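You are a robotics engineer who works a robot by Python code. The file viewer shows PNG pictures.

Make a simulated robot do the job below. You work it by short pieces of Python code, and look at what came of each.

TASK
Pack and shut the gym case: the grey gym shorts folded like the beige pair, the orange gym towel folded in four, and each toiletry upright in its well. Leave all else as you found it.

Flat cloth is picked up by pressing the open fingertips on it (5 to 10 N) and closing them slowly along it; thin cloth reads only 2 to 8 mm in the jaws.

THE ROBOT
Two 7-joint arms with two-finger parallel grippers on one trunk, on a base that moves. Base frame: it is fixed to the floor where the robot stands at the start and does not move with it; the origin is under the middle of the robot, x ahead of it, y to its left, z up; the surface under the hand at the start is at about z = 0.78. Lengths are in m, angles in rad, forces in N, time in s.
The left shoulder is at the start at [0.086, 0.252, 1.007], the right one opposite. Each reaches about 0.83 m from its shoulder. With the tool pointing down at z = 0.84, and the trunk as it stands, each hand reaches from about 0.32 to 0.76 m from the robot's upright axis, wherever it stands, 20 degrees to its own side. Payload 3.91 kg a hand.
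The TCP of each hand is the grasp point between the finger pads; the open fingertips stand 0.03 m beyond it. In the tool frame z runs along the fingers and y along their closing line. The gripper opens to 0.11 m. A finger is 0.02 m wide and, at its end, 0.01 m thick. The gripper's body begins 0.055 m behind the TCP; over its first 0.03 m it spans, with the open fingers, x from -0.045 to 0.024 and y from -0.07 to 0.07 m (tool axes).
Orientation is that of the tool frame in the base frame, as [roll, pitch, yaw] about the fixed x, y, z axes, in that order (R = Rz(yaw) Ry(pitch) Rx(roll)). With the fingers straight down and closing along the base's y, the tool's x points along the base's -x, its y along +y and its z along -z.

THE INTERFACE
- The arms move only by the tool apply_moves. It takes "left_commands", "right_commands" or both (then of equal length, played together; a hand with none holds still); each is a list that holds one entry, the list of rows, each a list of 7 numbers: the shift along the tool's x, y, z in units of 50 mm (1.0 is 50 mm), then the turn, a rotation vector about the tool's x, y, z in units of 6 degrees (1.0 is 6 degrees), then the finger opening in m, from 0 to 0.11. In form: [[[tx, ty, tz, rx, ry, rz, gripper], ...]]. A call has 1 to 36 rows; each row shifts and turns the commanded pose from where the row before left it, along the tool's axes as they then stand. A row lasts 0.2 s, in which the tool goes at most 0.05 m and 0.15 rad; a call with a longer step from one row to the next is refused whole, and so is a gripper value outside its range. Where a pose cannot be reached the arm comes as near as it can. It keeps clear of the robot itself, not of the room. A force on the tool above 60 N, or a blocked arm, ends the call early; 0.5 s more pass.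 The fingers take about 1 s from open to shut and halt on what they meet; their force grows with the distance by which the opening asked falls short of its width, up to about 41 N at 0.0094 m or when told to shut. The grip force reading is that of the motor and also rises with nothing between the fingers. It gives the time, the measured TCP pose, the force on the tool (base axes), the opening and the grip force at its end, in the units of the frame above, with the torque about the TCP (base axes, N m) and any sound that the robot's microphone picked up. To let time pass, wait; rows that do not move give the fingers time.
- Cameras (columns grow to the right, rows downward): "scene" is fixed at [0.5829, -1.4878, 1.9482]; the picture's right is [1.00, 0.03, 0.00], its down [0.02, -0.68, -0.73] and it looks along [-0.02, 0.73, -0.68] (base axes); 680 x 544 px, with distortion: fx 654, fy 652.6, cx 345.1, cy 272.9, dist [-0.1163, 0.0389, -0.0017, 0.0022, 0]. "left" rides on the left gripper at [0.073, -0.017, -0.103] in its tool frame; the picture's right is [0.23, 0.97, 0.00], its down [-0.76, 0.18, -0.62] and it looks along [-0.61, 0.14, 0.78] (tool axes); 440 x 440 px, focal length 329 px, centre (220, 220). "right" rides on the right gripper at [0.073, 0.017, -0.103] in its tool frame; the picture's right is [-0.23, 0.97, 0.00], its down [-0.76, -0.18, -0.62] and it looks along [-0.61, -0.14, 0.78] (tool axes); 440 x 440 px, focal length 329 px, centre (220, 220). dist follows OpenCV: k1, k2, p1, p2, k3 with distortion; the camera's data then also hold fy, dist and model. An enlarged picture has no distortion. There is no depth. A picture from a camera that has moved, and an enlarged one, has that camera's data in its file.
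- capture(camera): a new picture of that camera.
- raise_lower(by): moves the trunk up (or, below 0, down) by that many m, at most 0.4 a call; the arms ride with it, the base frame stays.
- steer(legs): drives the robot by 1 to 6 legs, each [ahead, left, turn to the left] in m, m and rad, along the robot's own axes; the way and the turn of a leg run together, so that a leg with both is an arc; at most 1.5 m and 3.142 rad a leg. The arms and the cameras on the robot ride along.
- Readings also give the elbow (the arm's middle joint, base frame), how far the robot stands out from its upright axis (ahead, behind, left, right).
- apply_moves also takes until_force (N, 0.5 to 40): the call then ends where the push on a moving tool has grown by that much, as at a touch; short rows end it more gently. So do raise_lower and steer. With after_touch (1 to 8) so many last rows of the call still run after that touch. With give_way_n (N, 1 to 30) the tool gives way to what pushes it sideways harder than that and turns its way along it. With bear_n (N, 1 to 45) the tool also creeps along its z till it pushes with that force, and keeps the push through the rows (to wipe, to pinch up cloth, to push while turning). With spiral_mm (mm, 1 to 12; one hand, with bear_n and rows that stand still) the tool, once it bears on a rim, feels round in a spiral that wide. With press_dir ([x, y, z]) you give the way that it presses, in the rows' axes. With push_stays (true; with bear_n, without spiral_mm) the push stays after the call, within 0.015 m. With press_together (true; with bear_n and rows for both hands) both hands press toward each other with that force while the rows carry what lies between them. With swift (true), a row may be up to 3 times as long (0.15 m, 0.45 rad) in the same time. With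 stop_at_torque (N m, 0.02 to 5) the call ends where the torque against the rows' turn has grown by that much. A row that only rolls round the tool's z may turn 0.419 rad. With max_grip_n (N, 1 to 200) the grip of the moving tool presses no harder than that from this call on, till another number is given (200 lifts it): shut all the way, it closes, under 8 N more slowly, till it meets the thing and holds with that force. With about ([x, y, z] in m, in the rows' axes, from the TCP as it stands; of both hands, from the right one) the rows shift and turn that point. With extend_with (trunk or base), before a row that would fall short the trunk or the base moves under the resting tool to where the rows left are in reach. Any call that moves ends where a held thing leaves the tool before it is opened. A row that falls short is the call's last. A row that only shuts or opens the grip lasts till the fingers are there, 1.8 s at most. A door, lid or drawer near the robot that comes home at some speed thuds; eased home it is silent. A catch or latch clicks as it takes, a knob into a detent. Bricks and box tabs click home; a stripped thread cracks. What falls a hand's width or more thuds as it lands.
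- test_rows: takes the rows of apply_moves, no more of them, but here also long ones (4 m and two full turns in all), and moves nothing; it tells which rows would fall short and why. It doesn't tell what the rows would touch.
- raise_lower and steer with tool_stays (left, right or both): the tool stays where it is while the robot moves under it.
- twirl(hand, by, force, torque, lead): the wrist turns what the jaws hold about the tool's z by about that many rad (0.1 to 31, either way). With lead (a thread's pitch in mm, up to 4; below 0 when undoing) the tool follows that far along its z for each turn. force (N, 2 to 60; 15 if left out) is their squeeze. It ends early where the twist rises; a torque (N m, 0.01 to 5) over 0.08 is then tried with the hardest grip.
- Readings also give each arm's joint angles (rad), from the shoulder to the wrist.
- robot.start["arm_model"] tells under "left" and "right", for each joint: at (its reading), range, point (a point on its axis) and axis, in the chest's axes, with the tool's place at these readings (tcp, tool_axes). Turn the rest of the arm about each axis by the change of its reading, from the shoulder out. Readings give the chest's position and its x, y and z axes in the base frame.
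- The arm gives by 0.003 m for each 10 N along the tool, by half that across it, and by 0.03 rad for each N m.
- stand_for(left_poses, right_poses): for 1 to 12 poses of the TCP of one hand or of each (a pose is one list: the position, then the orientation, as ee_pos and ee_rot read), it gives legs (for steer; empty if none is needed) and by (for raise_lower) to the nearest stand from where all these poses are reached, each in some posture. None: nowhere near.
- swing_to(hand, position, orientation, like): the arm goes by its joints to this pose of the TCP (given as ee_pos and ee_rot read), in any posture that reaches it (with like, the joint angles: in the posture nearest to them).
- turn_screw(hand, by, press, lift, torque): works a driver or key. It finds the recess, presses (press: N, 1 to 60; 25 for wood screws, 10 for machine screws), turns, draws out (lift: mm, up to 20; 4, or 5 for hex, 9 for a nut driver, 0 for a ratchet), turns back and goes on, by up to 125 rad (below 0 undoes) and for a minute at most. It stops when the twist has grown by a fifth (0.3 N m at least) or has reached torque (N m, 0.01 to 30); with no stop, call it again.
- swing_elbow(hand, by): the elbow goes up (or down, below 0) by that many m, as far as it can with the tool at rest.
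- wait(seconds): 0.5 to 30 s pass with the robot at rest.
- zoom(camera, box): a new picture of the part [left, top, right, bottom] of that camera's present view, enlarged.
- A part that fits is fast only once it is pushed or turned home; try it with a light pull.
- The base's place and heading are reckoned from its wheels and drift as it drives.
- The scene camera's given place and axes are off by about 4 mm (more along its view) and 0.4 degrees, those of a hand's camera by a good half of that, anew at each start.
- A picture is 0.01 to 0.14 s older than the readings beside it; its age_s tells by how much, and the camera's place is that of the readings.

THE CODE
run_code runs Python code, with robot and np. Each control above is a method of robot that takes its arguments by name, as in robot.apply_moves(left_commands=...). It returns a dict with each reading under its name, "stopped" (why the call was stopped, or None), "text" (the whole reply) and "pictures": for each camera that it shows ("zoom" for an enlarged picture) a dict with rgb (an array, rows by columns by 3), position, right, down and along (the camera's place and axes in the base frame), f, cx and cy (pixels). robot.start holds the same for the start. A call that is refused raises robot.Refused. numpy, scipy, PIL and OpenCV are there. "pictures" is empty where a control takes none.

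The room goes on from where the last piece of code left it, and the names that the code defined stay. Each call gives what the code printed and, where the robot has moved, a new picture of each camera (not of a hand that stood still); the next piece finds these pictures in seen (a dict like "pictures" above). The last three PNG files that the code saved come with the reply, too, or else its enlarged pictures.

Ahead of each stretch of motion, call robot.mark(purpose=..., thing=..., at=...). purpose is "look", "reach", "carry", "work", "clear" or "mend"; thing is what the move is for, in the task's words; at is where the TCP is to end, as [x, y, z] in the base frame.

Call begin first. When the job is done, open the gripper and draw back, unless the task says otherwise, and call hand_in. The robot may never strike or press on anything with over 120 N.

Request:
begin()

```text
The code runs in /workdir/runs/start0.
t: 0.0
left_ee_pos: [0.4981, 0.0191, 1.0574]
left_ee_rot: [-3.138, 0.004, 3.132]
left_contact_force: [0.0, 0.0, 0.0]
left_ft_torque: [0.0, 0.0, 0.0]
left_opening: 0.1099
left_grip_force: 0.1
left_joint angles: [2.688, 0.209, -1.527, 1.391, -1.11, 1.787, -1.906]
left_elbow: [0.377, 0.2917, 1.1671]
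right_ee_pos: [0.3779, -0.4845, 0.984]
right_ee_rot: [3.137, -0.002, 3.136]
right_contact_force: [0.0, 0.0, 0.0]
right_ft_torque: [0.0, 0.0, 0.0]
right_opening: 0.1099
right_grip_force: 0.1
right_joint angles: [0.895, 1.904, -0.002, 1.95, 1.984, -1.709, 0.367]
right_elbow: [0.0849, -0.5659, 1.1199]
trunk travel left (down, up): [-0.266, 0.248]
robot x, y, heading: [0.0001, 0.0005, -0.002]
stands out: [0.55, 0.32, 0.36, 0.64]
chest position: [0.0699, 0.0001, 1.0185]
chest axes: [[0.8156, 0.0, -0.5787], [0.0, 1.0, 0.0], [0.5787, 0.0, 0.8156]]
at 0 s; pictures: scene, right, left
```

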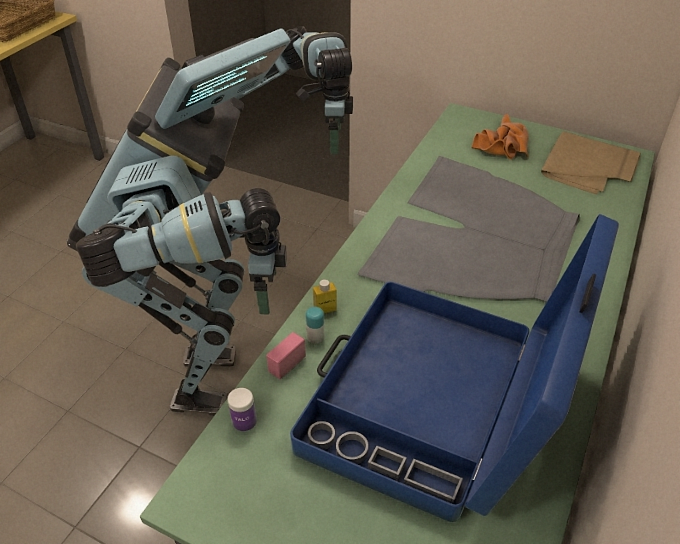

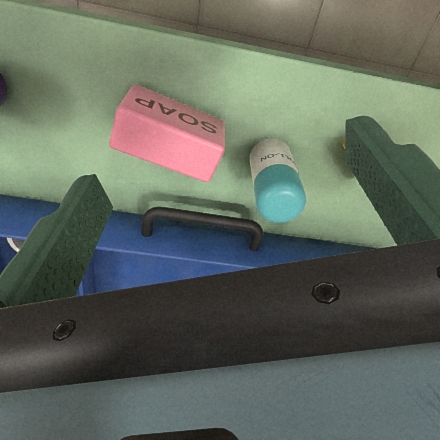

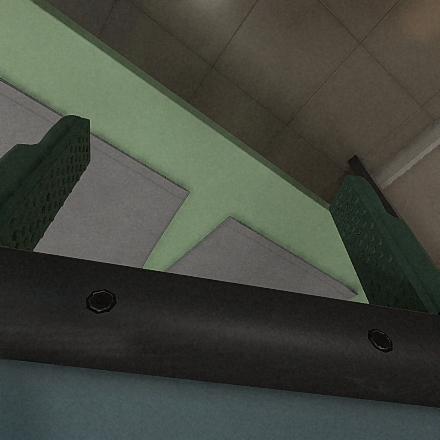

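```python
import numpy as np, cv2
from PIL import Image
print(robot.start.keys())
for k,v in robot.start['pictures'].items():
    print(k,{a:(b if a!='rgb' else b.shape) for a,b in v.items()})
print(robot.start['arm_model'])
Z={}
def zm(name,box,cam='scene'):
    r=robot.zoom(camera=cam,box=box)
    p=r['pictures']['zoom']; Z[name]=p
    Image.fromarray(p['rgb']).save(name+'.png')
    print(name,{a:(b if a!='rgb' else b.shape) for a,b in p.items()})
    return p
zm('z_beige',[520,110,660,222]);
zm('z_towel',[450,95,560,183]);
zm('z_shorts',[345,130,595,330]);
```

```text
dict_keys(['stopped', 'text', 't', 'left_ee_pos', 'left_ee_rot', 'left_contact_force', 'left_ft_torque', 'left_opening', 'left_grip_force', 'left_joint angles', 'left_elbow', 'right_ee_pos', 'right_ee_rot', 'right_contact_force', 'right_ft_torque', 'right_opening', 'right_grip_force', 'right_joint angles', 'right_elbow', 'trunk travel left (down, up)', 'robot x, y, heading', 'stands out', 'chest position', 'chest axes', 'pictures', 'arm_model'])
scene {'position': array([ 0.5829, -1.4878,  1.9482]), 'right': array([0.9995, 0.031 , 0.    ]), 'down': array([ 0.0211, -0.6821, -0.731 ]), 'along': array([-0.0227,  0.7306, -0.6824]), 'f': 654.0, 'cx': 345.1, 'cy': 272.9, 'fy': 652.6, 'dist': array([-0.1163,  0.0389, -0.0017,  0.0022,  0.    ]), 'model': 'radial', 'age_s': 0.047, 'rgb': (544, 680, 3)}
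right {'position': array([ 0.3049, -0.4674,  1.0879]), 'right': array([0.2343, 0.9721, 0.004 ]), 'down': array([ 0.7612, -0.1861,  0.6212]), 'along': array([ 0.6047, -0.1425, -0.7836]), 'f': 329.3, 'cx': 220.0, 'cy': 220.0, 'age_s': 0.041, 'rgb': (440, 440, 3)}
left {'position': array([0.4246, 0.0035, 1.1598]), 'right': array([-0.2168,  0.9762, -0.0044]), 'down': array([0.761 , 0.1718, 0.6256]), 'along': array([ 0.6114,  0.1322, -0.7802]), 'f': 329.3, 'cx': 220.0, 'cy': 220.0, 'age_s': 0.051, 'rgb': (440, 440, 3)}
{'left': {'at': [2.68728, 0.21031, -1.52769, 1.3919, -1.10951, 1.78704, -1.9059], 'range': [[-1.15192, 2.96706], [-0.40143, 2.56563], [-2.56563, 2.56563], [0.03491, 2.51327], [-2.86234, 2.86234], [-2.00713, 2.00713], [-3.00197, 3.00197]], 'point': [[0.02, 0.182, 0.0], [0.02, 0.252, 0.0], [0.0628, 0.2728, 0.0877], [0.1644, 0.2922, 0.2986], [0.1894, 0.2127, 0.3588], [0.2162, 0.0196, 0.4339], [0.2482, 0.0194, 0.3892]], 'axis': [[0.0, -1.0, 0.0], [-0.8986, 0.0, 0.4388], [-0.4292, -0.2087, -0.8788], [0.9017, -0.0422, -0.4303], [-0.1283, 0.9243, -0.3594], [0.7711, 0.3209, 0.55], [-0.5816, 0.0034, 0.8135]], 'slides': [False, False, False, False, False, False, False], 'tcp': [0.3267, 0.0189, 0.2793], 'tool_axes': [[-0.8134, 0.0084, -0.5816], [0.0088, 1.0, 0.0022], [0.5816, -0.0034, -0.8135]]}, 'right': {'at': [0.895, 1.90503, -0.00157, 1.95041, 1.98496, -1.70815, 0.36652], 'range': [[-1.15192, 2.96706], [-0.40143, 2.56563], [-2.56563, 2.56563], [0.03491, 2.51327], [-2.86234, 2.86234], [-2.00713, 2.00713], [-3.00197, 3.00197]], 'point': [[0.02, -0.182, 0.0], [0.02, -0.252, 0.0], [-0.0055, -0.3463, 0.0205], [-0.0464, -0.5664, 0.0917], [0.02, -0.5584, 0.1697], [0.1614, -0.4854, 0.305], [0.1932, -0.4851, 0.2601]], 'axis': [[0.0, -1.0, 0.0], [-0.6255, 0.0, -0.7802], [-0.2559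, -0.9447, 0.2051], [-0.7361, 0.328, 0.5922], [0.6769, 0.3495, 0.6478], [0.2912, -0.9354, 0.2004], [0.577, 0.0047, -0.8167]], 'slides': [False, False, False, False, False, False, False], 'tcp': [0.2711, -0.4845, 0.1499], 'tool_axes': [[-0.8167, 0.0053, -0.577], [0.0016, 1.0, 0.0069], [0.577, 0.0047, -0.8167]]}}
z_beige {'position': array([ 0.5829, -1.4878,  1.9482]), 'right': array([0.9995, 0.031 , 0.    ]), 'down': array([ 0.0211, -0.6821, -0.731 ]), 'along': array([-0.0227,  0.7306, -0.6824]), 'f': 3007.8, 'cx': -810.0, 'cy': 776.5, 'age_s': 0.047, 'rgb': (545, 680, 3)}
z_towel {'position': array([ 0.5829, -1.4878,  1.9482]), 'right': array([0.9995, 0.031 , 0.    ]), 'down': array([ 0.0211, -0.6821, -0.731 ]), 'along': array([-0.0227,  0.7306, -0.6824]), 'f': 3921.3, 'cx': -631.0, 'cy': 1087.3, 'age_s': 0.047, 'rgb': (545, 680, 3)}
z_shorts {'position': array([ 0.5829, -1.4878,  1.9482]), 'right': array([0.9995, 0.031 , 0.    ]), 'down': array([ 0.0211, -0.6821, -0.731 ]), 'along': array([-0.0227,  0.7306, -0.6824]), 'f': 1745.9, 'cx': 0.4, 'cy': 389.3, 'age_s': 0.047, 'rgb': (545, 680, 3)}
at 0 s; pictures: z_beige.png, z_towel.png, z_shorts.png
```

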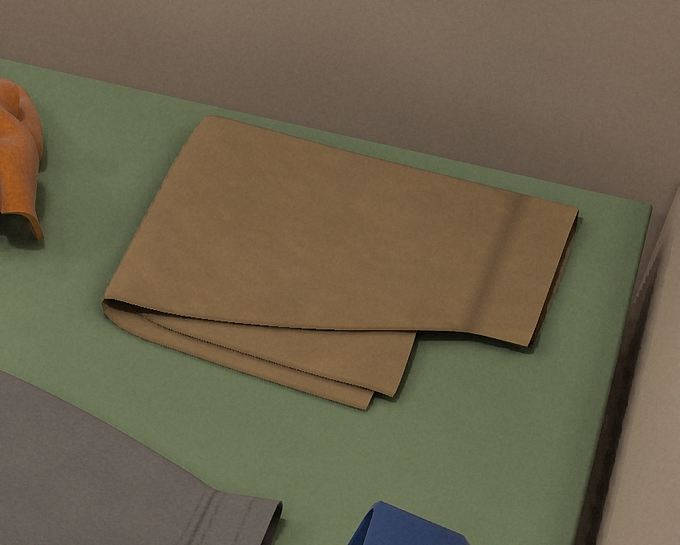

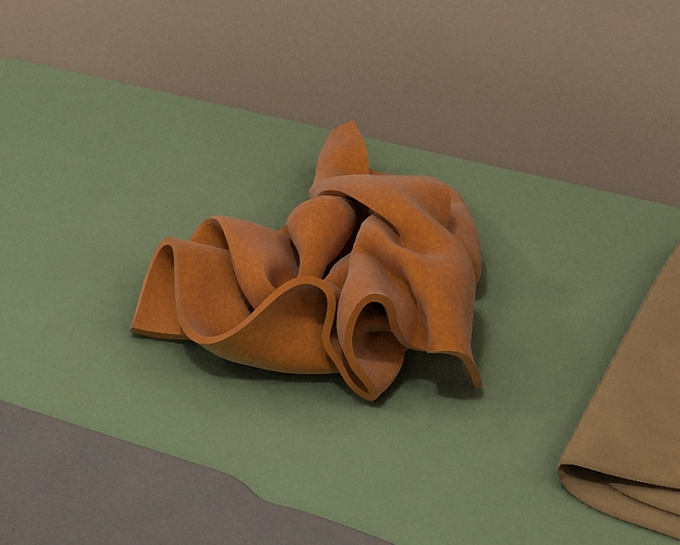

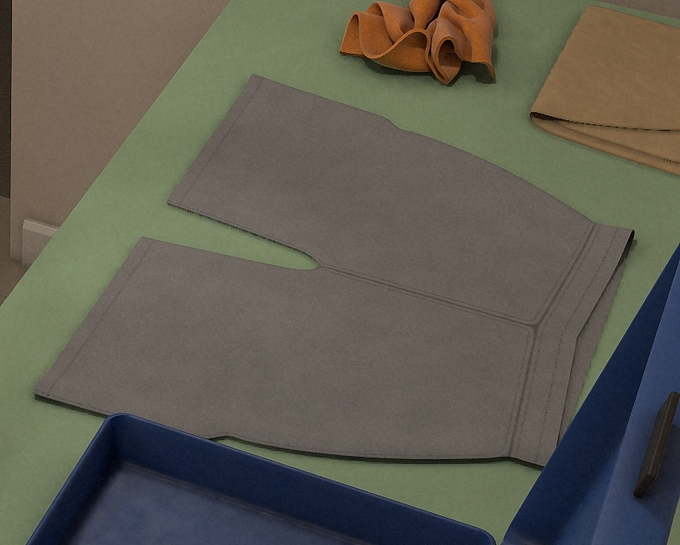

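```python
zm('z_case',[270,200,630,530]);
zm('z_wells',[285,390,485,530]);
zm('z_toil',[205,265,375,440]);
```

```text
z_case {'position': array([ 0.5829, -1.4878,  1.9482]), 'right': array([0.9995, 0.031 , 0.    ]), 'down': array([ 0.0211, -0.6821, -0.731 ]), 'along': array([-0.0227,  0.7306, -0.6824]), 'f': 1041.6, 'cx': 166.0, 'cy': 118.3, 'age_s': 0.047, 'rgb': (545, 680, 3)}
z_wells {'position': array([ 0.5829, -1.4878,  1.9482]), 'right': array([0.9995, 0.031 , 0.    ]), 'down': array([ 0.0211, -0.6821, -0.731 ]), 'along': array([-0.0227,  0.7306, -0.6824]), 'f': 2174.5, 'cx': 204.6, 'cy': -362.4, 'age_s': 0.047, 'rgb': (545, 680, 3)}
z_toil {'position': array([ 0.5829, -1.4878,  1.9482]), 'right': array([0.9995, 0.031 , 0.    ]), 'down': array([ 0.0211, -0.6821, -0.731 ]), 'along': array([-0.0227,  0.7306, -0.6824]), 'f': 2003.5, 'cx': 511.9, 'cy': 24.2, 'age_s': 0.047, 'rgb': (545, 680, 3)}
at 0 s; pictures: z_case.png, z_wells.png, z_toil.png
```

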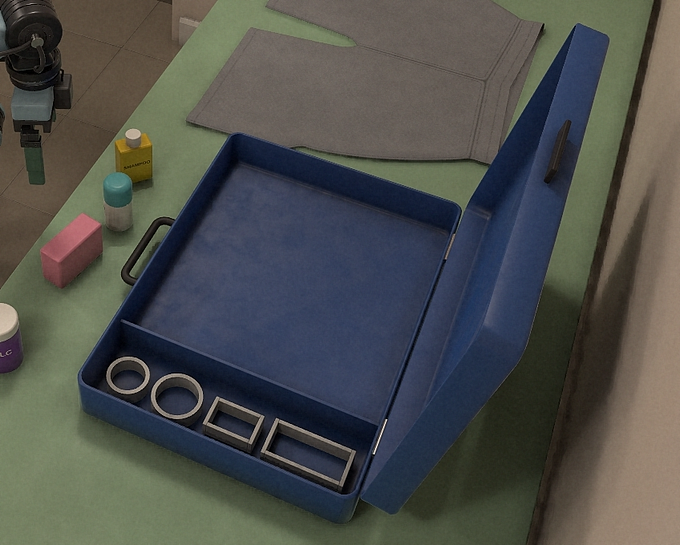

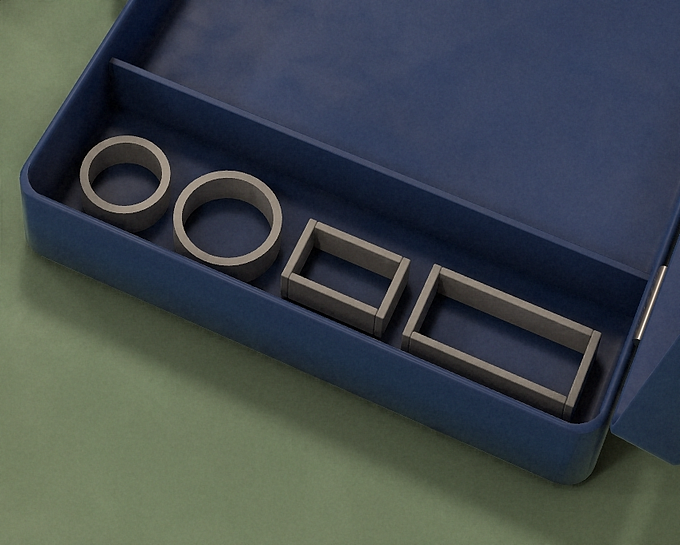

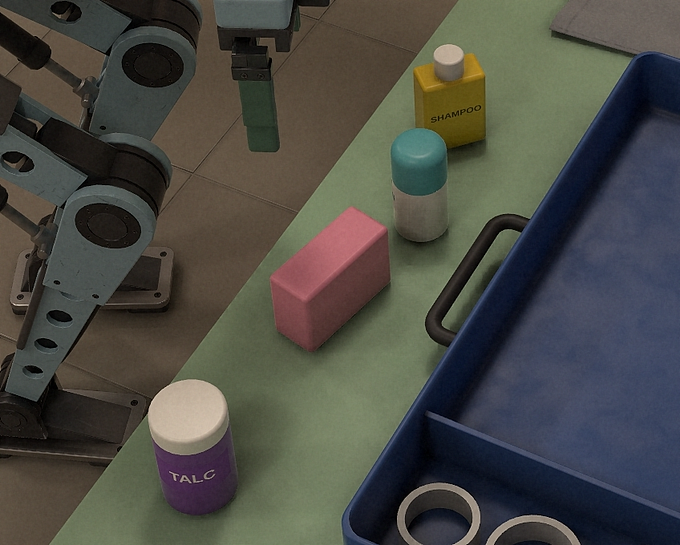

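```python
from scipy.spatial.transform import Rotation as Rot
np.set_printoptions(precision=4,suppress=True,linewidth=160)
def ray(p,u,v):
    if 'dist' in p:
        K=np.array([[p['f'],0,p['cx']],[0,p.get('fy',p['f']),p['cy']],[0,0,1]])
        x,y=cv2.undistortPoints(np.array([[[u,v]]],float),K,np.array(p['dist']))[0,0]
    else:
        x=(u-p['cx'])/p['f'];y=(v-p['cy'])/p['f']
    d=x*np.array(p['right'])+y*np.array(p['down'])+np.array(p['along'])
    return np.array(p['position']),d/np.linalg.norm(d)
def hit(p,u,v,z):
    o,d=ray(p,u,v); return o+d*(z-o[2])/d[2]
def proj(p,P):
    P=np.asarray(P,float); q=P-np.array(p['position'])
    zz=q@np.array(p['along']); x=q@np.array(p['right'])/zz; y=q@np.array(p['down'])/zz
    if 'dist' in p:
        k1,k2,p1,p2,k3=p['dist']; r2=x*x+y*y; s=1+k1*r2+k2*r2*r2+k3*r2**3
        x,y=x*s+2*p1*x*y+p2*(r2+2*x*x), y*s+p1*(r2+2*y*y)+2*p2*x*y
    return np.stack([p['f']*x+p['cx'],p.get('fy',p['f'])*y+p['cy']],-1)
def tri(obs):
    A=np.zeros((3,3));b=np.zeros(3)
    rs=[ray(*o) for o in obs]
    for o,d in rs:
        M=np.eye(3)-np.outer(d,d);A+=M;b+=M@o
    X=np.linalg.solve(A,b)
    return X,[float(np.linalg.norm(np.cross(X-o,d))) for o,d in rs]
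def ortho(p,x0,x1,y0,y1,z,res=0.001,name=None,grid=0.05):
    # picture: up = +x , left = +y
    xs=np.arange(x1,x0,-res); ys=np.arange(y1,y0,-res)
    X,Y=np.meshgrid(xs,ys,indexing='ij')
    uv=proj(p,np.stack([X,Y,np.full_like(X,z)],-1)).astype(np.float32)
    im=cv2.remap(p['rgb'],uv[...,0],uv[...,1],cv2.INTER_CUBIC)
    im=np.ascontiguousarray(np.clip(255*(im/255.)**0.75,0,255).astype(np.uint8))
    if grid:
        ov=im.copy()
        for gx in np.arange(np.ceil(x0/grid)*grid,x1,grid):
            r=int(round((x1-gx)/res)); cv2.line(ov,(0,r),(im.shape[1],r),(255,255,255),1)
        for gy in np.arange(np.ceil(y0/grid)*grid,y1,grid):
            c=int(round((y1-gy)/res)); cv2.line(ov,(c,0),(c,im.shape[0]),(255,255,255),1)
        im=cv2.addWeighted(im,0.8,ov,0.2,0)
        for gx in np.arange(np.ceil(x0/grid)*grid,x1,grid):
            r=int(round((x1-gx)/res)); cv2.putText(im,'%.2f'%gx,(0,r-2),0,0.36,(255,255,0),1)
        for gy in np.arange(np.ceil(y0/grid)*grid,y1,grid):
            c=int(round((y1-gy)/res)); cv2.putText(im,'%.2f'%gy,(c+1,10),0,0.33,(0,255,255),1)
    if name: Image.fromarray(im).save(name+'.png')
    return im
S0=robot.start['pictures']
ortho(S0['scene'],0.1,1.6,-1.1,0.8,0.78,res=0.0018,name='map',grid=0.1);
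for n,uv in dict(tl=(449,103),tr=(654,149),bl=(141,516),br=(566,543)).items(): print(n,hit(S0['scene'],*uv,0.78))
```

```text
tl [0.8968 0.6907 0.78  ]
tr [1.5717 0.4112 0.78  ]
bl [ 0.1747 -0.9318  0.78  ]
br [ 0.9753 -0.9602  0.78  ]
at 0 s; pictures: map.png
```

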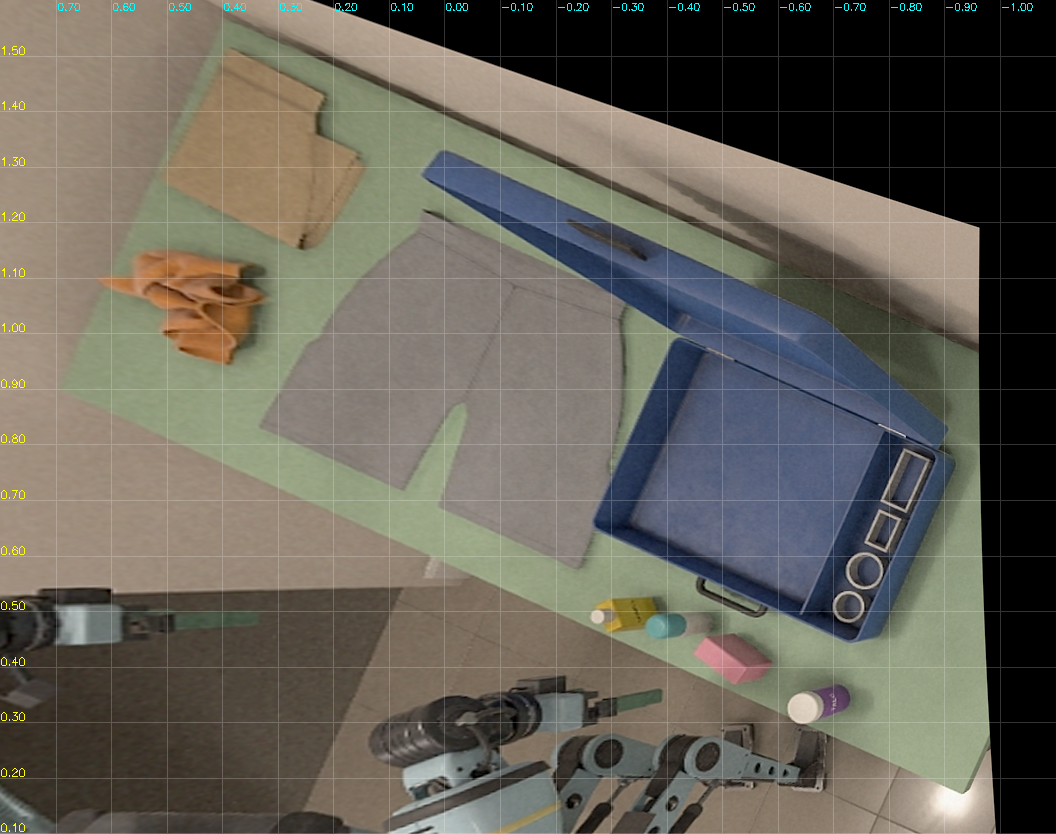

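```python
TH=-np.radians(24.0)
U=np.array([np.cos(TH),np.sin(TH),0]);V=np.array([-np.sin(TH),np.cos(TH),0]);W=np.array([0,0,1.])
RT=np.stack([U,V,W],1)
def B(t): return np.asarray(t,float)@RT.T   # table -> base
def T(b): return np.asarray(b,float)@RT
def hitT(p,u,v,z): return T(hit(p,u,v,z))
def orthoT(p,x0,x1,y0,y1,z,res=0.001,name=None,grid=0.05,gam=0.75):
    q=dict(p)
    for k in ['position','right','down','along']: q[k]=T(p[k])
    return ortho(q,x0,x1,y0,y1,z,res,name,grid)
orthoT(S0['scene'],0.45,1.35,-0.85,1.05,0.78,res=0.0015,name='map',grid=0.1);
orthoT(Z['z_beige'],0.85,1.3,0.6,1.05,0.79,res=0.0006,name='mapb',grid=0.05);
orthoT(Z['z_shorts'],0.5,1.2,-0.05,0.75,0.783,res=0.001,name='maps',grid=0.05);
```

```text
at 0 s; pictures: map.png, mapb.png, maps.png
```

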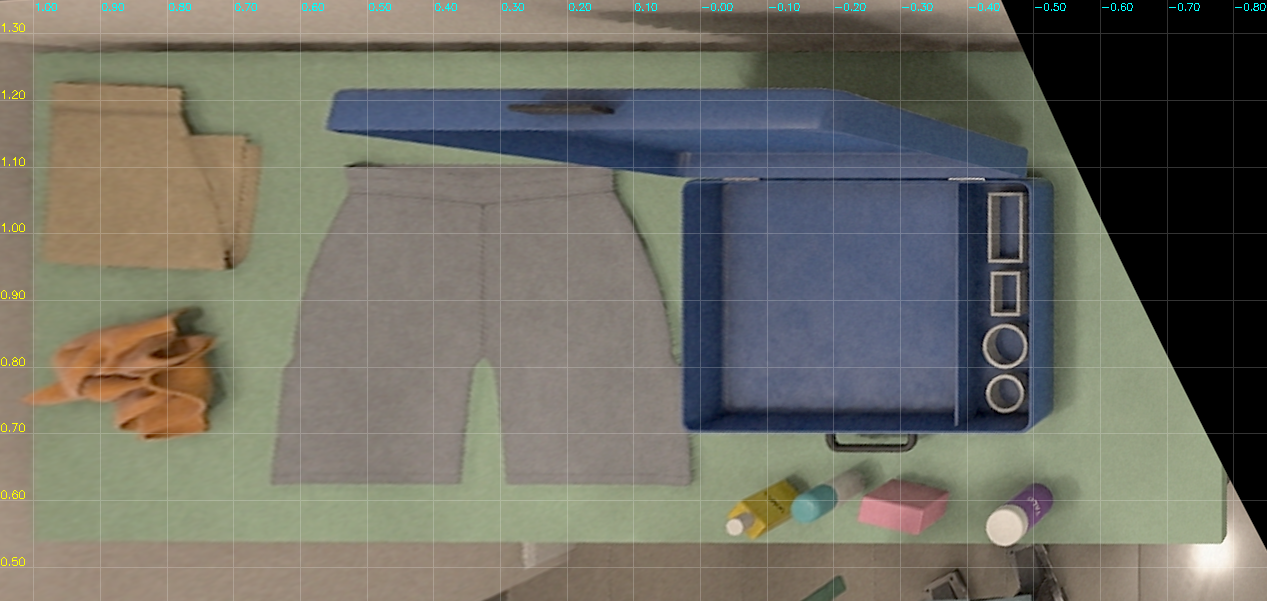

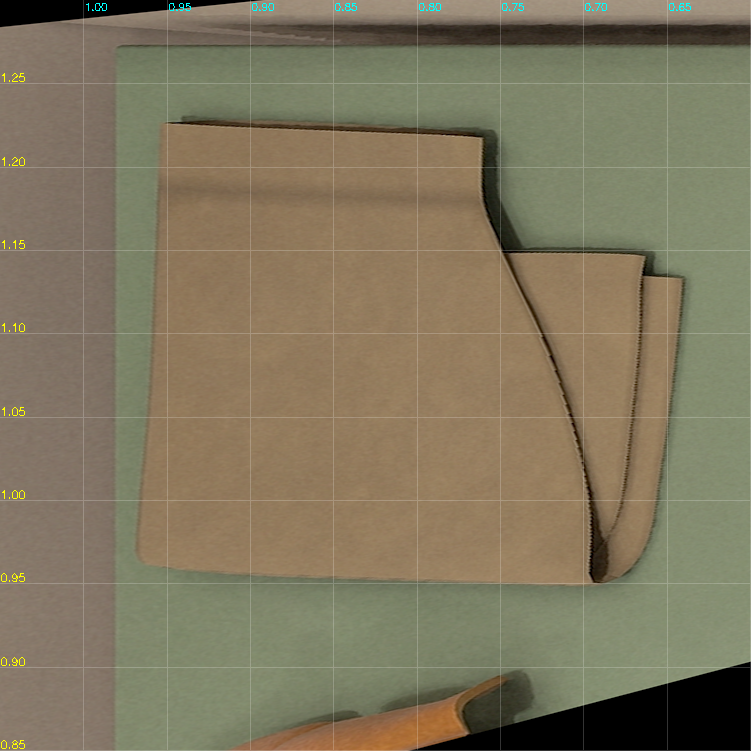

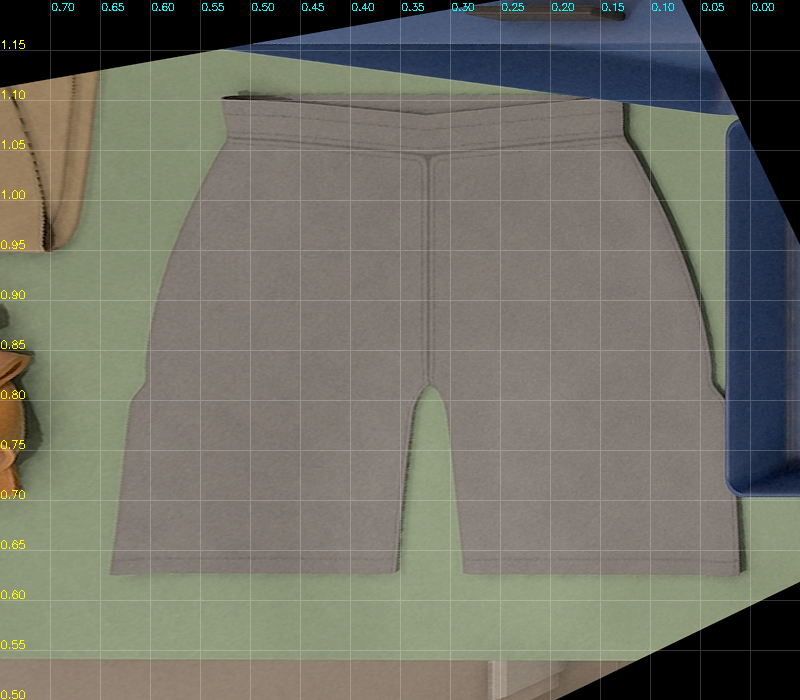

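```python
zm('z_robot',[60,130,360,430]);
zm('z_b2',[535,140,645,205]);
zm('z_lid',[540,205,640,345]);
print(robot.start['text'])
```

```text
z_robot {'position': array([ 0.5829, -1.4878,  1.9482]), 'right': array([0.9995, 0.031 , 0.    ]), 'down': array([ 0.0211, -0.6821, -0.731 ]), 'along': array([-0.0227,  0.7306, -0.6824]), 'f': 1150.9, 'cx': 586.0, 'cy': 258.8, 'age_s': 0.047, 'rgb': (545, 680, 3)}
z_b2 {'position': array([ 0.5829, -1.4878,  1.9482]), 'right': array([0.9995, 0.031 , 0.    ]), 'down': array([ 0.0211, -0.6821, -0.731 ]), 'along': array([-0.0227,  0.7306, -0.6824]), 'f': 3842.6, 'cx': -1125.3, 'cy': 874.4, 'age_s': 0.047, 'rgb': (545, 680, 3)}
z_lid {'position': array([ 0.5829, -1.4878,  1.9482]), 'right': array([0.9995, 0.031 , 0.    ]), 'down': array([ 0.0211, -0.6821, -0.731 ]), 'along': array([-0.0227,  0.7306, -0.6824]), 'f': 2485.8, 'cx': -606.3, 'cy': 263.4, 'age_s': 0.047, 'rgb': (545, 680, 3)}
t: 0.0
left_ee_pos: [0.4981, 0.0191, 1.0574]
left_ee_rot: [-3.138, 0.004, 3.132]
left_contact_force: [0.0, 0.0, 0.0]
left_ft_torque: [0.0, 0.0, 0.0]
left_opening: 0.1099
left_grip_force: 0.1
left_joint angles: [2.688, 0.209, -1.527, 1.391, -1.11, 1.787, -1.906]
left_elbow: [0.377, 0.2917, 1.1671]
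right_ee_pos: [0.3779, -0.4845, 0.984]
right_ee_rot: [3.137, -0.002, 3.136]
right_contact_force: [0.0, 0.0, 0.0]
right_ft_torque: [0.0, 0.0, 0.0]
right_opening: 0.1099
right_grip_force: 0.1
right_joint angles: [0.895, 1.904, -0.002, 1.95, 1.984, -1.709, 0.367]
right_elbow: [0.0849, -0.5659, 1.1199]
trunk travel left (down, up): [-0.266, 0.248]
robot x, y, heading: [0.0001, 0.0005, -0.002]
stands out: [0.55, 0.32, 0.36, 0.64]
chest position: [0.0699, 0.0001, 1.0185]
chest axes: [[0.8156, 0.0, -0.5787], [0.0, 1.0, 0.0], [0.5787, 0.0, 0.8156]]
at 0 s; pictures: z_robot.png, z_b2.png, z_lid.png
```

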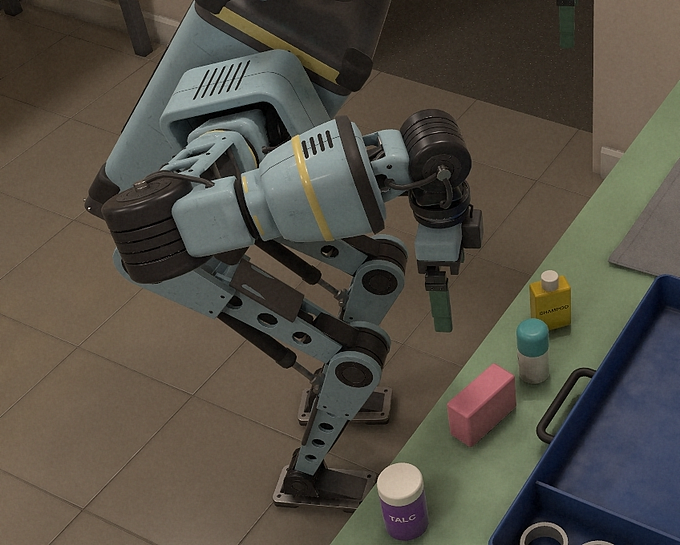

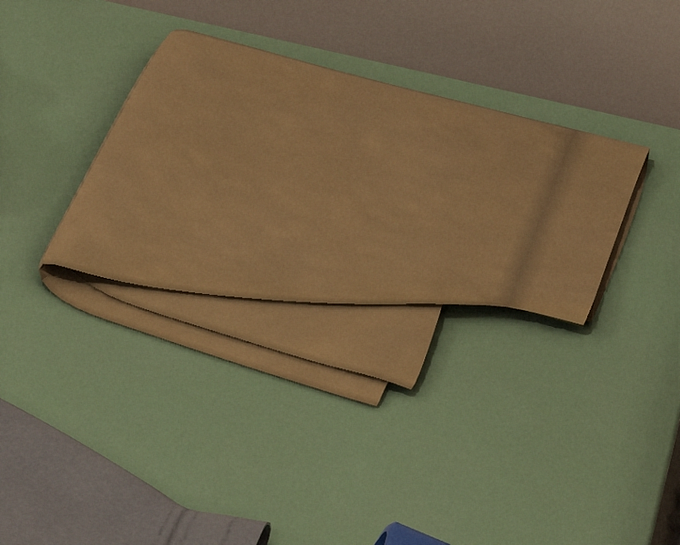

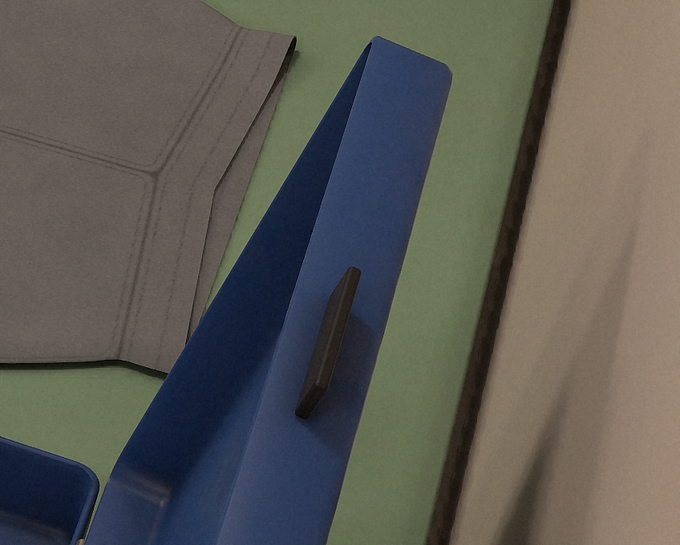

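```python
from scipy.optimize import least_squares
AM=robot.start['arm_model']
def fk(hand,q,full=False):
    m=AM[hand]; R=np.eye(3); t=np.zeros(3); pts=[]
    for i in range(7):
        a=np.array(m['axis'][i]);a=a/np.linalg.norm(a);p=np.array(m['point'][i])
        pts.append(R@p+t)
        Ri=Rot.from_rotvec(a*(q[i]-m['at'][i])).as_matrix()
        t=R@(p-Ri@p)+t; R=R@Ri
    P=R@np.array(m['tcp'])+t; Rt=R@np.array(m['tool_axes']).T
    return (P,Rt,pts) if full else (P,Rt)
st=robot.start
def chest(s): return np.array(s['chest position']),np.array(s['chest axes']).T
for h in ['left','right']:
    c,Rc=chest(st);P,R,pts=fk(h,st[h+'_joint angles'],True)
    print(h,c+Rc@P,Rot.from_matrix(Rc@R).as_euler('xyz'));print(np.array([c+Rc@p for p in pts]))
    print([round(float(np.linalg.norm(pts[a]-pts[b])),3) for a,b in [(1,3),(3,5)]],np.linalg.norm(P-pts[5]))
def Rdown(yaw=0.,tu=0.,tv=0.):
    """table-frame tool rotation. yaw: about z (0: closing along v, tool x = -u). tu: fingers lean toward +u ; tv: fingers lean toward +v (deg)"""
    R0=np.array([[-1,0,0],[0,1,0],[0,0,-1.]])
    return Rot.from_euler('x',tv,degrees=True).as_matrix()@Rot.from_euler('y',-tu,degrees=True).as_matrix()@Rot.from_euler('z',yaw,degrees=True).as_matrix()@R0
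def pose6(Pt,Rt): return list(map(float,B(Pt)))+list(map(float,Rot.from_matrix(RT@Rt).as_euler('xyz')))
print(Rdown(0,30,0)[:,2],Rdown(0,0,30)[:,2])
for tu in [0,20,40]:
  for uu in [1.0,1.07]:
    L=[pose6([uu,v,z],Rdown(0,tu)) for v,z in [(0.52,0.81),(0.32,1.0),(0.13,0.82)]]
    Rr=[pose6([0.66,v,z],Rdown(0,0)) for v,z in [(0.62,0.81),(0.32,1.05),(0.03,0.82)]]
    try:
        r=robot.stand_for(left_poses=L,right_poses=Rr); print(tu,uu,r)
    except Exception as e: print(e)
```

```text
left [0.4979 0.0185 1.0577] [-3.138   0.0049  3.1325]
[[0.0862 0.1821 1.0069]
 [0.0862 0.2521 1.0069]
 [0.1719 0.2728 1.0538]
 [0.3767 0.2919 1.1672]
 [0.4318 0.2123 1.2019]
 [0.497  0.0192 1.2477]
 [0.4973 0.019  1.1928]]
[0.334, 0.309] 0.1900313132080248
right [ 0.3777 -0.4847  0.9836] [ 3.137  -0.0028  3.1355]
[[ 0.0862 -0.1819  1.0069]
 [ 0.0862 -0.2519  1.0069]
 [ 0.0773 -0.3462  1.0383]
 [ 0.0852 -0.5664  1.1198]
 [ 0.1845 -0.5585  1.145 ]
 [ 0.3782 -0.4855  1.1735]
 [ 0.3781 -0.4852  1.1185]]
[0.334, 0.309] 0.189976077432102
[ 0.5    0.    -0.866] [ 0.     0.5   -0.866]
0 1.0 {'stopped': None, 'text': 'legs: None\nby: None', 'legs': None, 'by': None, 'pictures': {}}
0 1.07 {'stopped': None, 'text': 'legs: None\nby: None', 'legs': None, 'by': None, 'pictures': {}}
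20 1.0 {'stopped': None, 'text': 'legs: None\nby: None', 'legs': None, 'by': None, 'pictures': {}}
20 1.07 {'stopped': None, 'text': 'legs: None\nby: None', 'legs': None, 'by': None, 'pictures': {}}
40 1.0 {'stopped': None, 'text': 'legs: None\nby: None', 'legs': None, 'by': None, 'pictures': {}}
40 1.07 {'stopped': None, 'text': 'legs: None\nby: None', 'legs': None, 'by': None, 'pictures': {}}
at 0 s; pictures: scene
```

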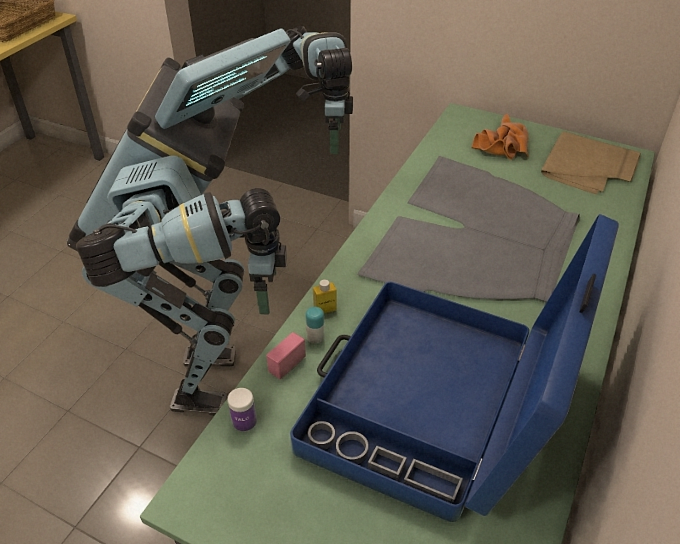

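```python
def endstand(legs,s=None):
    x,y,h=(s or st)['robot x, y, heading']
    for a,l,t in legs:
        if abs(t)<1e-6: dx,dy=a,l
        else:
            dx=(np.sin(t)*a-(1-np.cos(t))*l)/t; dy=((1-np.cos(t))*a+np.sin(t)*l)/t
        x+=np.cos(h)*dx-np.sin(h)*dy; y+=np.sin(h)*dx+np.cos(h)*dy; h+=t
    return T([x,y,0])[:2],np.degrees(h-TH)
def q_stand(**k):
    r=robot.stand_for(**k)
    return (r['legs'],r['by'],endstand(r['legs']) if r['legs'] is not None else None)
for tu in [0,30]:
  for uu in [0.8,0.9,1.0,1.07,1.15,1.25]:
    print(tu,uu,q_stand(left_poses=[pose6([uu,0.52,0.81],Rdown(0,tu))]))
```

```text
0 0.8 ([[0.375, 0.0, 0.0]], 0.0, (array([0.3428, 0.1523]), np.float64(23.885408440973837)))
0 0.9 ([[0.375, -0.075, 0.0], [0.0, 0.0, -0.262]], 0.0, (array([0.3731, 0.0838]), np.float64(8.873914208546267)))
0 1.0 ([[0.45, 0.0, 0.0], [0.0, 0.0, -0.524]], 0.0, (array([0.4113, 0.1827]), np.float64(-6.137580023881301)))
0 1.07 ([[0.525, 0.0, 0.0], [0.0, 0.0, -0.524]], 0.1, (array([0.4799, 0.2131]), np.float64(-6.137580023881301)))
0 1.15 ([[0.525, 0.0, 0.0], [0.0, 0.0, -0.524]], 0.1, (array([0.4799, 0.2131]), np.float64(-6.137580023881301)))
0 1.25 (None, None, None)
30 0.8 ([[0.3, 0.0, 0.0]], 0.0, (array([0.2742, 0.122 ]), np.float64(23.885408440973837)))
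30 0.9 ([[0.375, 0.0, 0.0]], 0.0, (array([0.3428, 0.1523]), np.float64(23.885408440973837)))
30 1.0 ([[0.375, -0.075, 0.0], [0.0, 0.0, -0.262]], 0.0, (array([0.3731, 0.0838]), np.float64(8.873914208546267)))
30 1.07 ([[0.45, 0.0, 0.0], [0.0, 0.0, -0.262]], 0.0, (array([0.4113, 0.1827]), np.float64(8.873914208546267)))
30 1.15 ([[0.525, 0.0, 0.0], [0.0, 0.0, -0.524]], 0.1, (array([0.4799, 0.2131]), np.float64(-6.137580023881301)))
30 1.25 ([[0.525, 0.0, 0.0], [0.0, 0.0, -0.524]], 0.1, (array([0.4799, 0.2131]), np.float64(-6.137580023881301)))
at 0 s; pictures: scene
```

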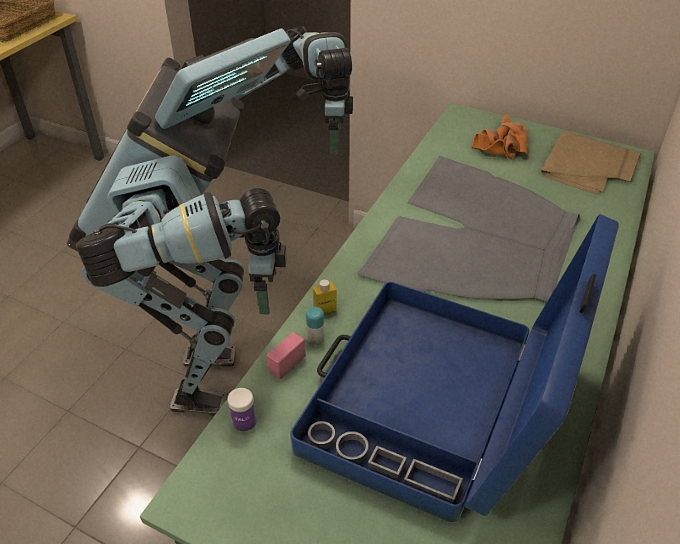

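```python
import time
from scipy.spatial.transform import Slerp
from scipy.interpolate import CubicSpline, PchipInterpolator
ST=dict(robot.start)
def upd(r):
    for k,v in r.items():
        if k not in('pictures','text','stopped'): ST[k]=v
    return r
def cur(h):  # table frame pose
    return T(ST[h+'_ee_pos']), RT.T@Rot.from_euler('xyz',ST[h+'_ee_rot']).as_matrix()
def stand():
    x,y,h=ST['robot x, y, heading']; p=T([x,y,0]); return np.array([p[0],p[1],np.degrees(h-TH)])
def rows_from(P0,R0,seq):
    rows=[]
    for P,R,g in seq:
        t=R0.T@(np.asarray(P)-P0)/0.05; r=Rot.from_matrix(R0.T@R).as_rotvec()/np.radians(6)
        rows.append([float(x) for x in (*t,*r,min(0.11,max(0.0,g)))]); P0=np.asarray(P);R0=R
    return rows
def virt(sv):
    """maps table poses as seen from virtual stand sv to the present stand"""
    s=stand(); Rz=Rot.from_euler('z',s[2]-sv[2],degrees=True).as_matrix()
    return lambda P,R:(Rz@(np.asarray(P,float)-[sv[0],sv[1],0])+[s[0],s[1],0],Rz@R)
def vtest(sv,left=None,right=None,show=True):
    f=virt(sv) if sv is not None else (lambda P,R:(P,R)); k={}
    for h,seq in(('left',left),('right',right)):
        if seq: k[h+'_commands']=[rows_from(*cur(h),[(*f(s[0],s[1]),s[2] if len(s)>2 else 0.05) for s in seq])]
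    r=robot.test_rows(**k)
    if show: print(sv,r['text'])
    return r
print(stand())
for sv in [(0.30,0.05,25),(0.33,0.0,25),(0.35,0.05,10),(0.30,-0.05,35),(0.33,0.1,0)]:
    r=vtest(sv,left=[([0.68,0.04,0.92],Rdown(0,-10)),([0.665,0.04,0.81],Rdown(0,-10)),([0.665,0.15,0.98],Rdown(0,-10,-15))],
         right=[([1.0,0.15,0.92],Rdown(0,25)),([1.05,0.15,0.81],Rdown(0,25)),([1.05,0.2,0.93],Rdown(0,25,-15))])
print(r.keys())
```

```text
[-0.0001  0.0005 23.8854]
(0.3, 0.05, 25) left hand would fall short: row 1, 2, 3 (row 1: the arm would meet the robot's body; short by 0.057 m and 0.087 rad; another posture of the arm reaches the last pose; with extend_with the robot looks for a place from which the rows are in reach)
right hand would fall short: row 1, 2, 3 (row 1: joint 2 at its end (1 is at the shoulder); short by 0.023 m and 0.035 rad; another posture of the arm reaches the last pose; with extend_with the robot looks for a place from which the rows are in reach)
(0.33, 0.0, 25) right hand would fall short: row 1, 2, 3 (row 1: joint 2 at its end (1 is at the shoulder); short by 0.065 m and 0.105 rad; another posture of the arm reaches the last pose; with extend_with the robot looks for a place from which the rows are in reach)
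(0.35, 0.05, 10) right hand would fall short: row 1, 2, 3 (row 1: joint 2 at its end (1 is at the shoulder); short by 0.158 m and 0.14 rad; no clear posture reaches the last pose from here; it does with the base 0.1 m ahead and 0.0 to the left and the trunk moved by 0.15; with extend_with the robot looks for a place from which the rows are in reach)
(0.3, -0.05, 35) left hand would fall short: row 1, 2 (row 1: the arm would meet the robot's body; short by 0.03 m and 0.07 rad; another posture of the arm reaches the last pose; with extend_with the robot looks for a place from which the rows are in reach)
right hand would fall short: row 1, 2, 3 (row 1: joint 2 at its end (1 is at the shoulder); short by 0.022 m and 0.035 rad; the last pose is in reach with the trunk moved by -0.05 m; with extend_with the robot looks for a place from which the rows are in reach)
(0.33, 0.1, 0) right hand would fall short: row 1, 2, 3 (row 1: joint 2 at its end (1 is at the shoulder); short by 0.216 m and 0.157 rad; no clear posture reaches the last pose from here; it does with the base 0.0 m ahead and 0.2 to the left; with extend_with the robot looks for a place from which the rows are in reach)
dict_keys(['stopped', 'text', 'right hand would fall short', 'pictures'])
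at 0 s; pictures: scene
```

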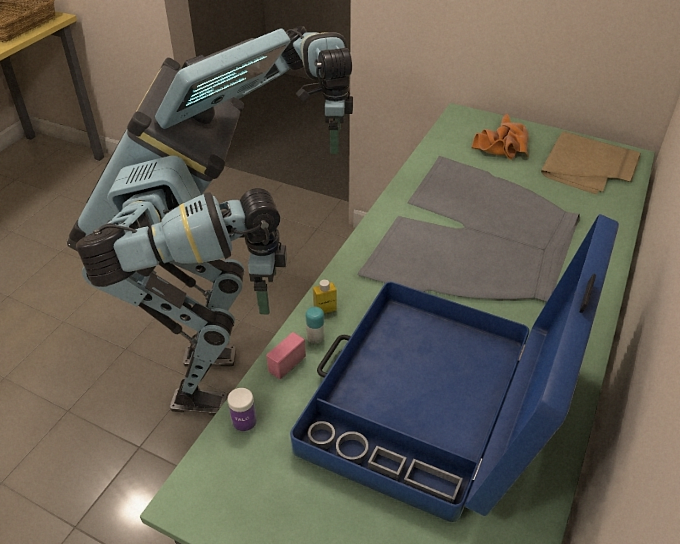

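```python
def rob2tab(a,l,z,R):
    s=stand(); Rz=Rot.from_euler('z',s[2],degrees=True).as_matrix()
    return Rz@np.array([a,l,z])+[s[0],s[1],0],Rz@R
t0=time.time()
def probe(h,a,l,z,R):
    P,Rr=rob2tab(a,l,z,R)
    r=robot.test_rows(**{h+'_commands':[rows_from(*cur(h),[(P,Rr,0.05)])]})
    t=r['text']
    if 'would fall short' not in t: return '.'
    if 'another posture of the arm reaches' in t: return 'p'
    if 'body' in t.split(';')[0]: return 'B'
    return 'x'
ls=np.arange(0.4,-0.31,-0.1)
for z in [0.81,1.0]:
    print('left z',z,ls)
    for a in [0.7,0.6,0.5,0.4,0.35,0.3,0.25]:
        print(a,' '.join(probe('left',a,l,z,Rdown(0)) for l in ls),flush=True)
print(time.time()-t0)
```

```text
left z 0.81 [ 0.4  0.3  0.2  0.1  0.  -0.1 -0.2 -0.3]
0.7 p . . . B B B B
0.6 . . . . . B B B
0.5 . . . . . . B B
0.4 . . . . . . B B
0.35 . . . . . . B B
0.3 . x x . . . B B
0.25 x x x x . . B B
left z 1.0 [ 0.4  0.3  0.2  0.1  0.  -0.1 -0.2 -0.3]
0.7 x . . x B B B B
0.6 . . . . . B B B
0.5 . . . . . . B B
0.4 . . . . . . B B
0.35 . . . . . . B B
0.3 p . . B B . B B
0.25 p x B B B B B B
12.79355764389038
at 0 s; pictures: scene
```

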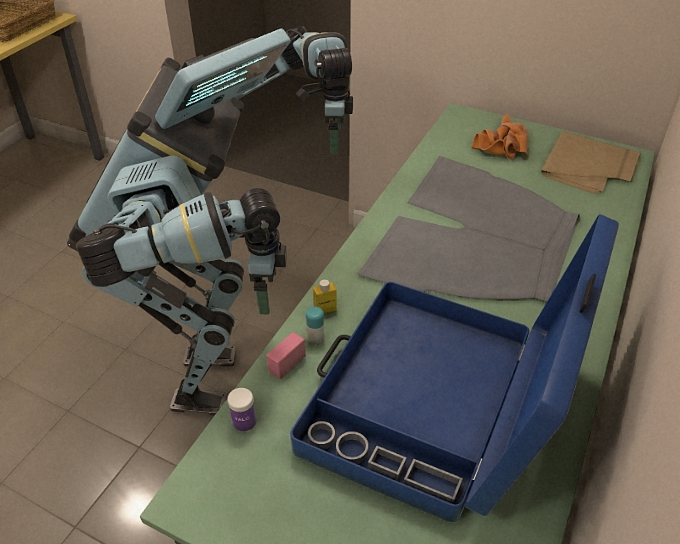

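```python
p=zm('z_trunk',[50,10,330,330])
im=cv2.resize(np.clip(255*(p['rgb']/255.)**0.7,0,255).astype(np.uint8),None,fx=1.8,fy=1.8,interpolation=cv2.INTER_CUBIC)
c,Rc=chest(st)
def dr(P,col,txt=None):
    uv=proj(p,P)*1.8; cv2.circle(im,(int(uv[0]),int(uv[1])),3,col,-1)
    if txt: cv2.putText(im,txt,(int(uv[0])+3,int(uv[1])),0,0.4,col,1)
for x in [-0.2,-0.1,0,0.1,0.2]:
    dr([x,-0.17,0.78],(255,0,0),'%.1f'%x)
    dr([x,-0.17,0.70],(255,255,0))
for zc in [-0.4,-0.3,-0.2,-0.1,0,0.1,0.2]:
    for xc in [-0.1,0,0.1]:
        dr(c+Rc@np.array([xc,-0.17,zc]),(0,255,0))
for q in fk('right',st['right_joint angles'],True)[2]: dr(c+Rc@q,(0,255,255))
dr(st['right_ee_pos'],(255,0,255));dr(st['left_ee_pos'],(255,0,255))
Image.fromarray(im).save('ov.png')
```

```text
z_trunk {'position': array([ 0.5829, -1.4878,  1.9482]), 'right': array([0.9995, 0.031 , 0.    ]), 'down': array([ 0.0211, -0.6821, -0.731 ]), 'along': array([-0.0227,  0.7306, -0.6824]), 'f': 1070.1, 'cx': 597.3, 'cy': 448.6, 'age_s': 0.047, 'rgb': (545, 680, 3)}
at 0 s; pictures: z_trunk.png, ov.png
```

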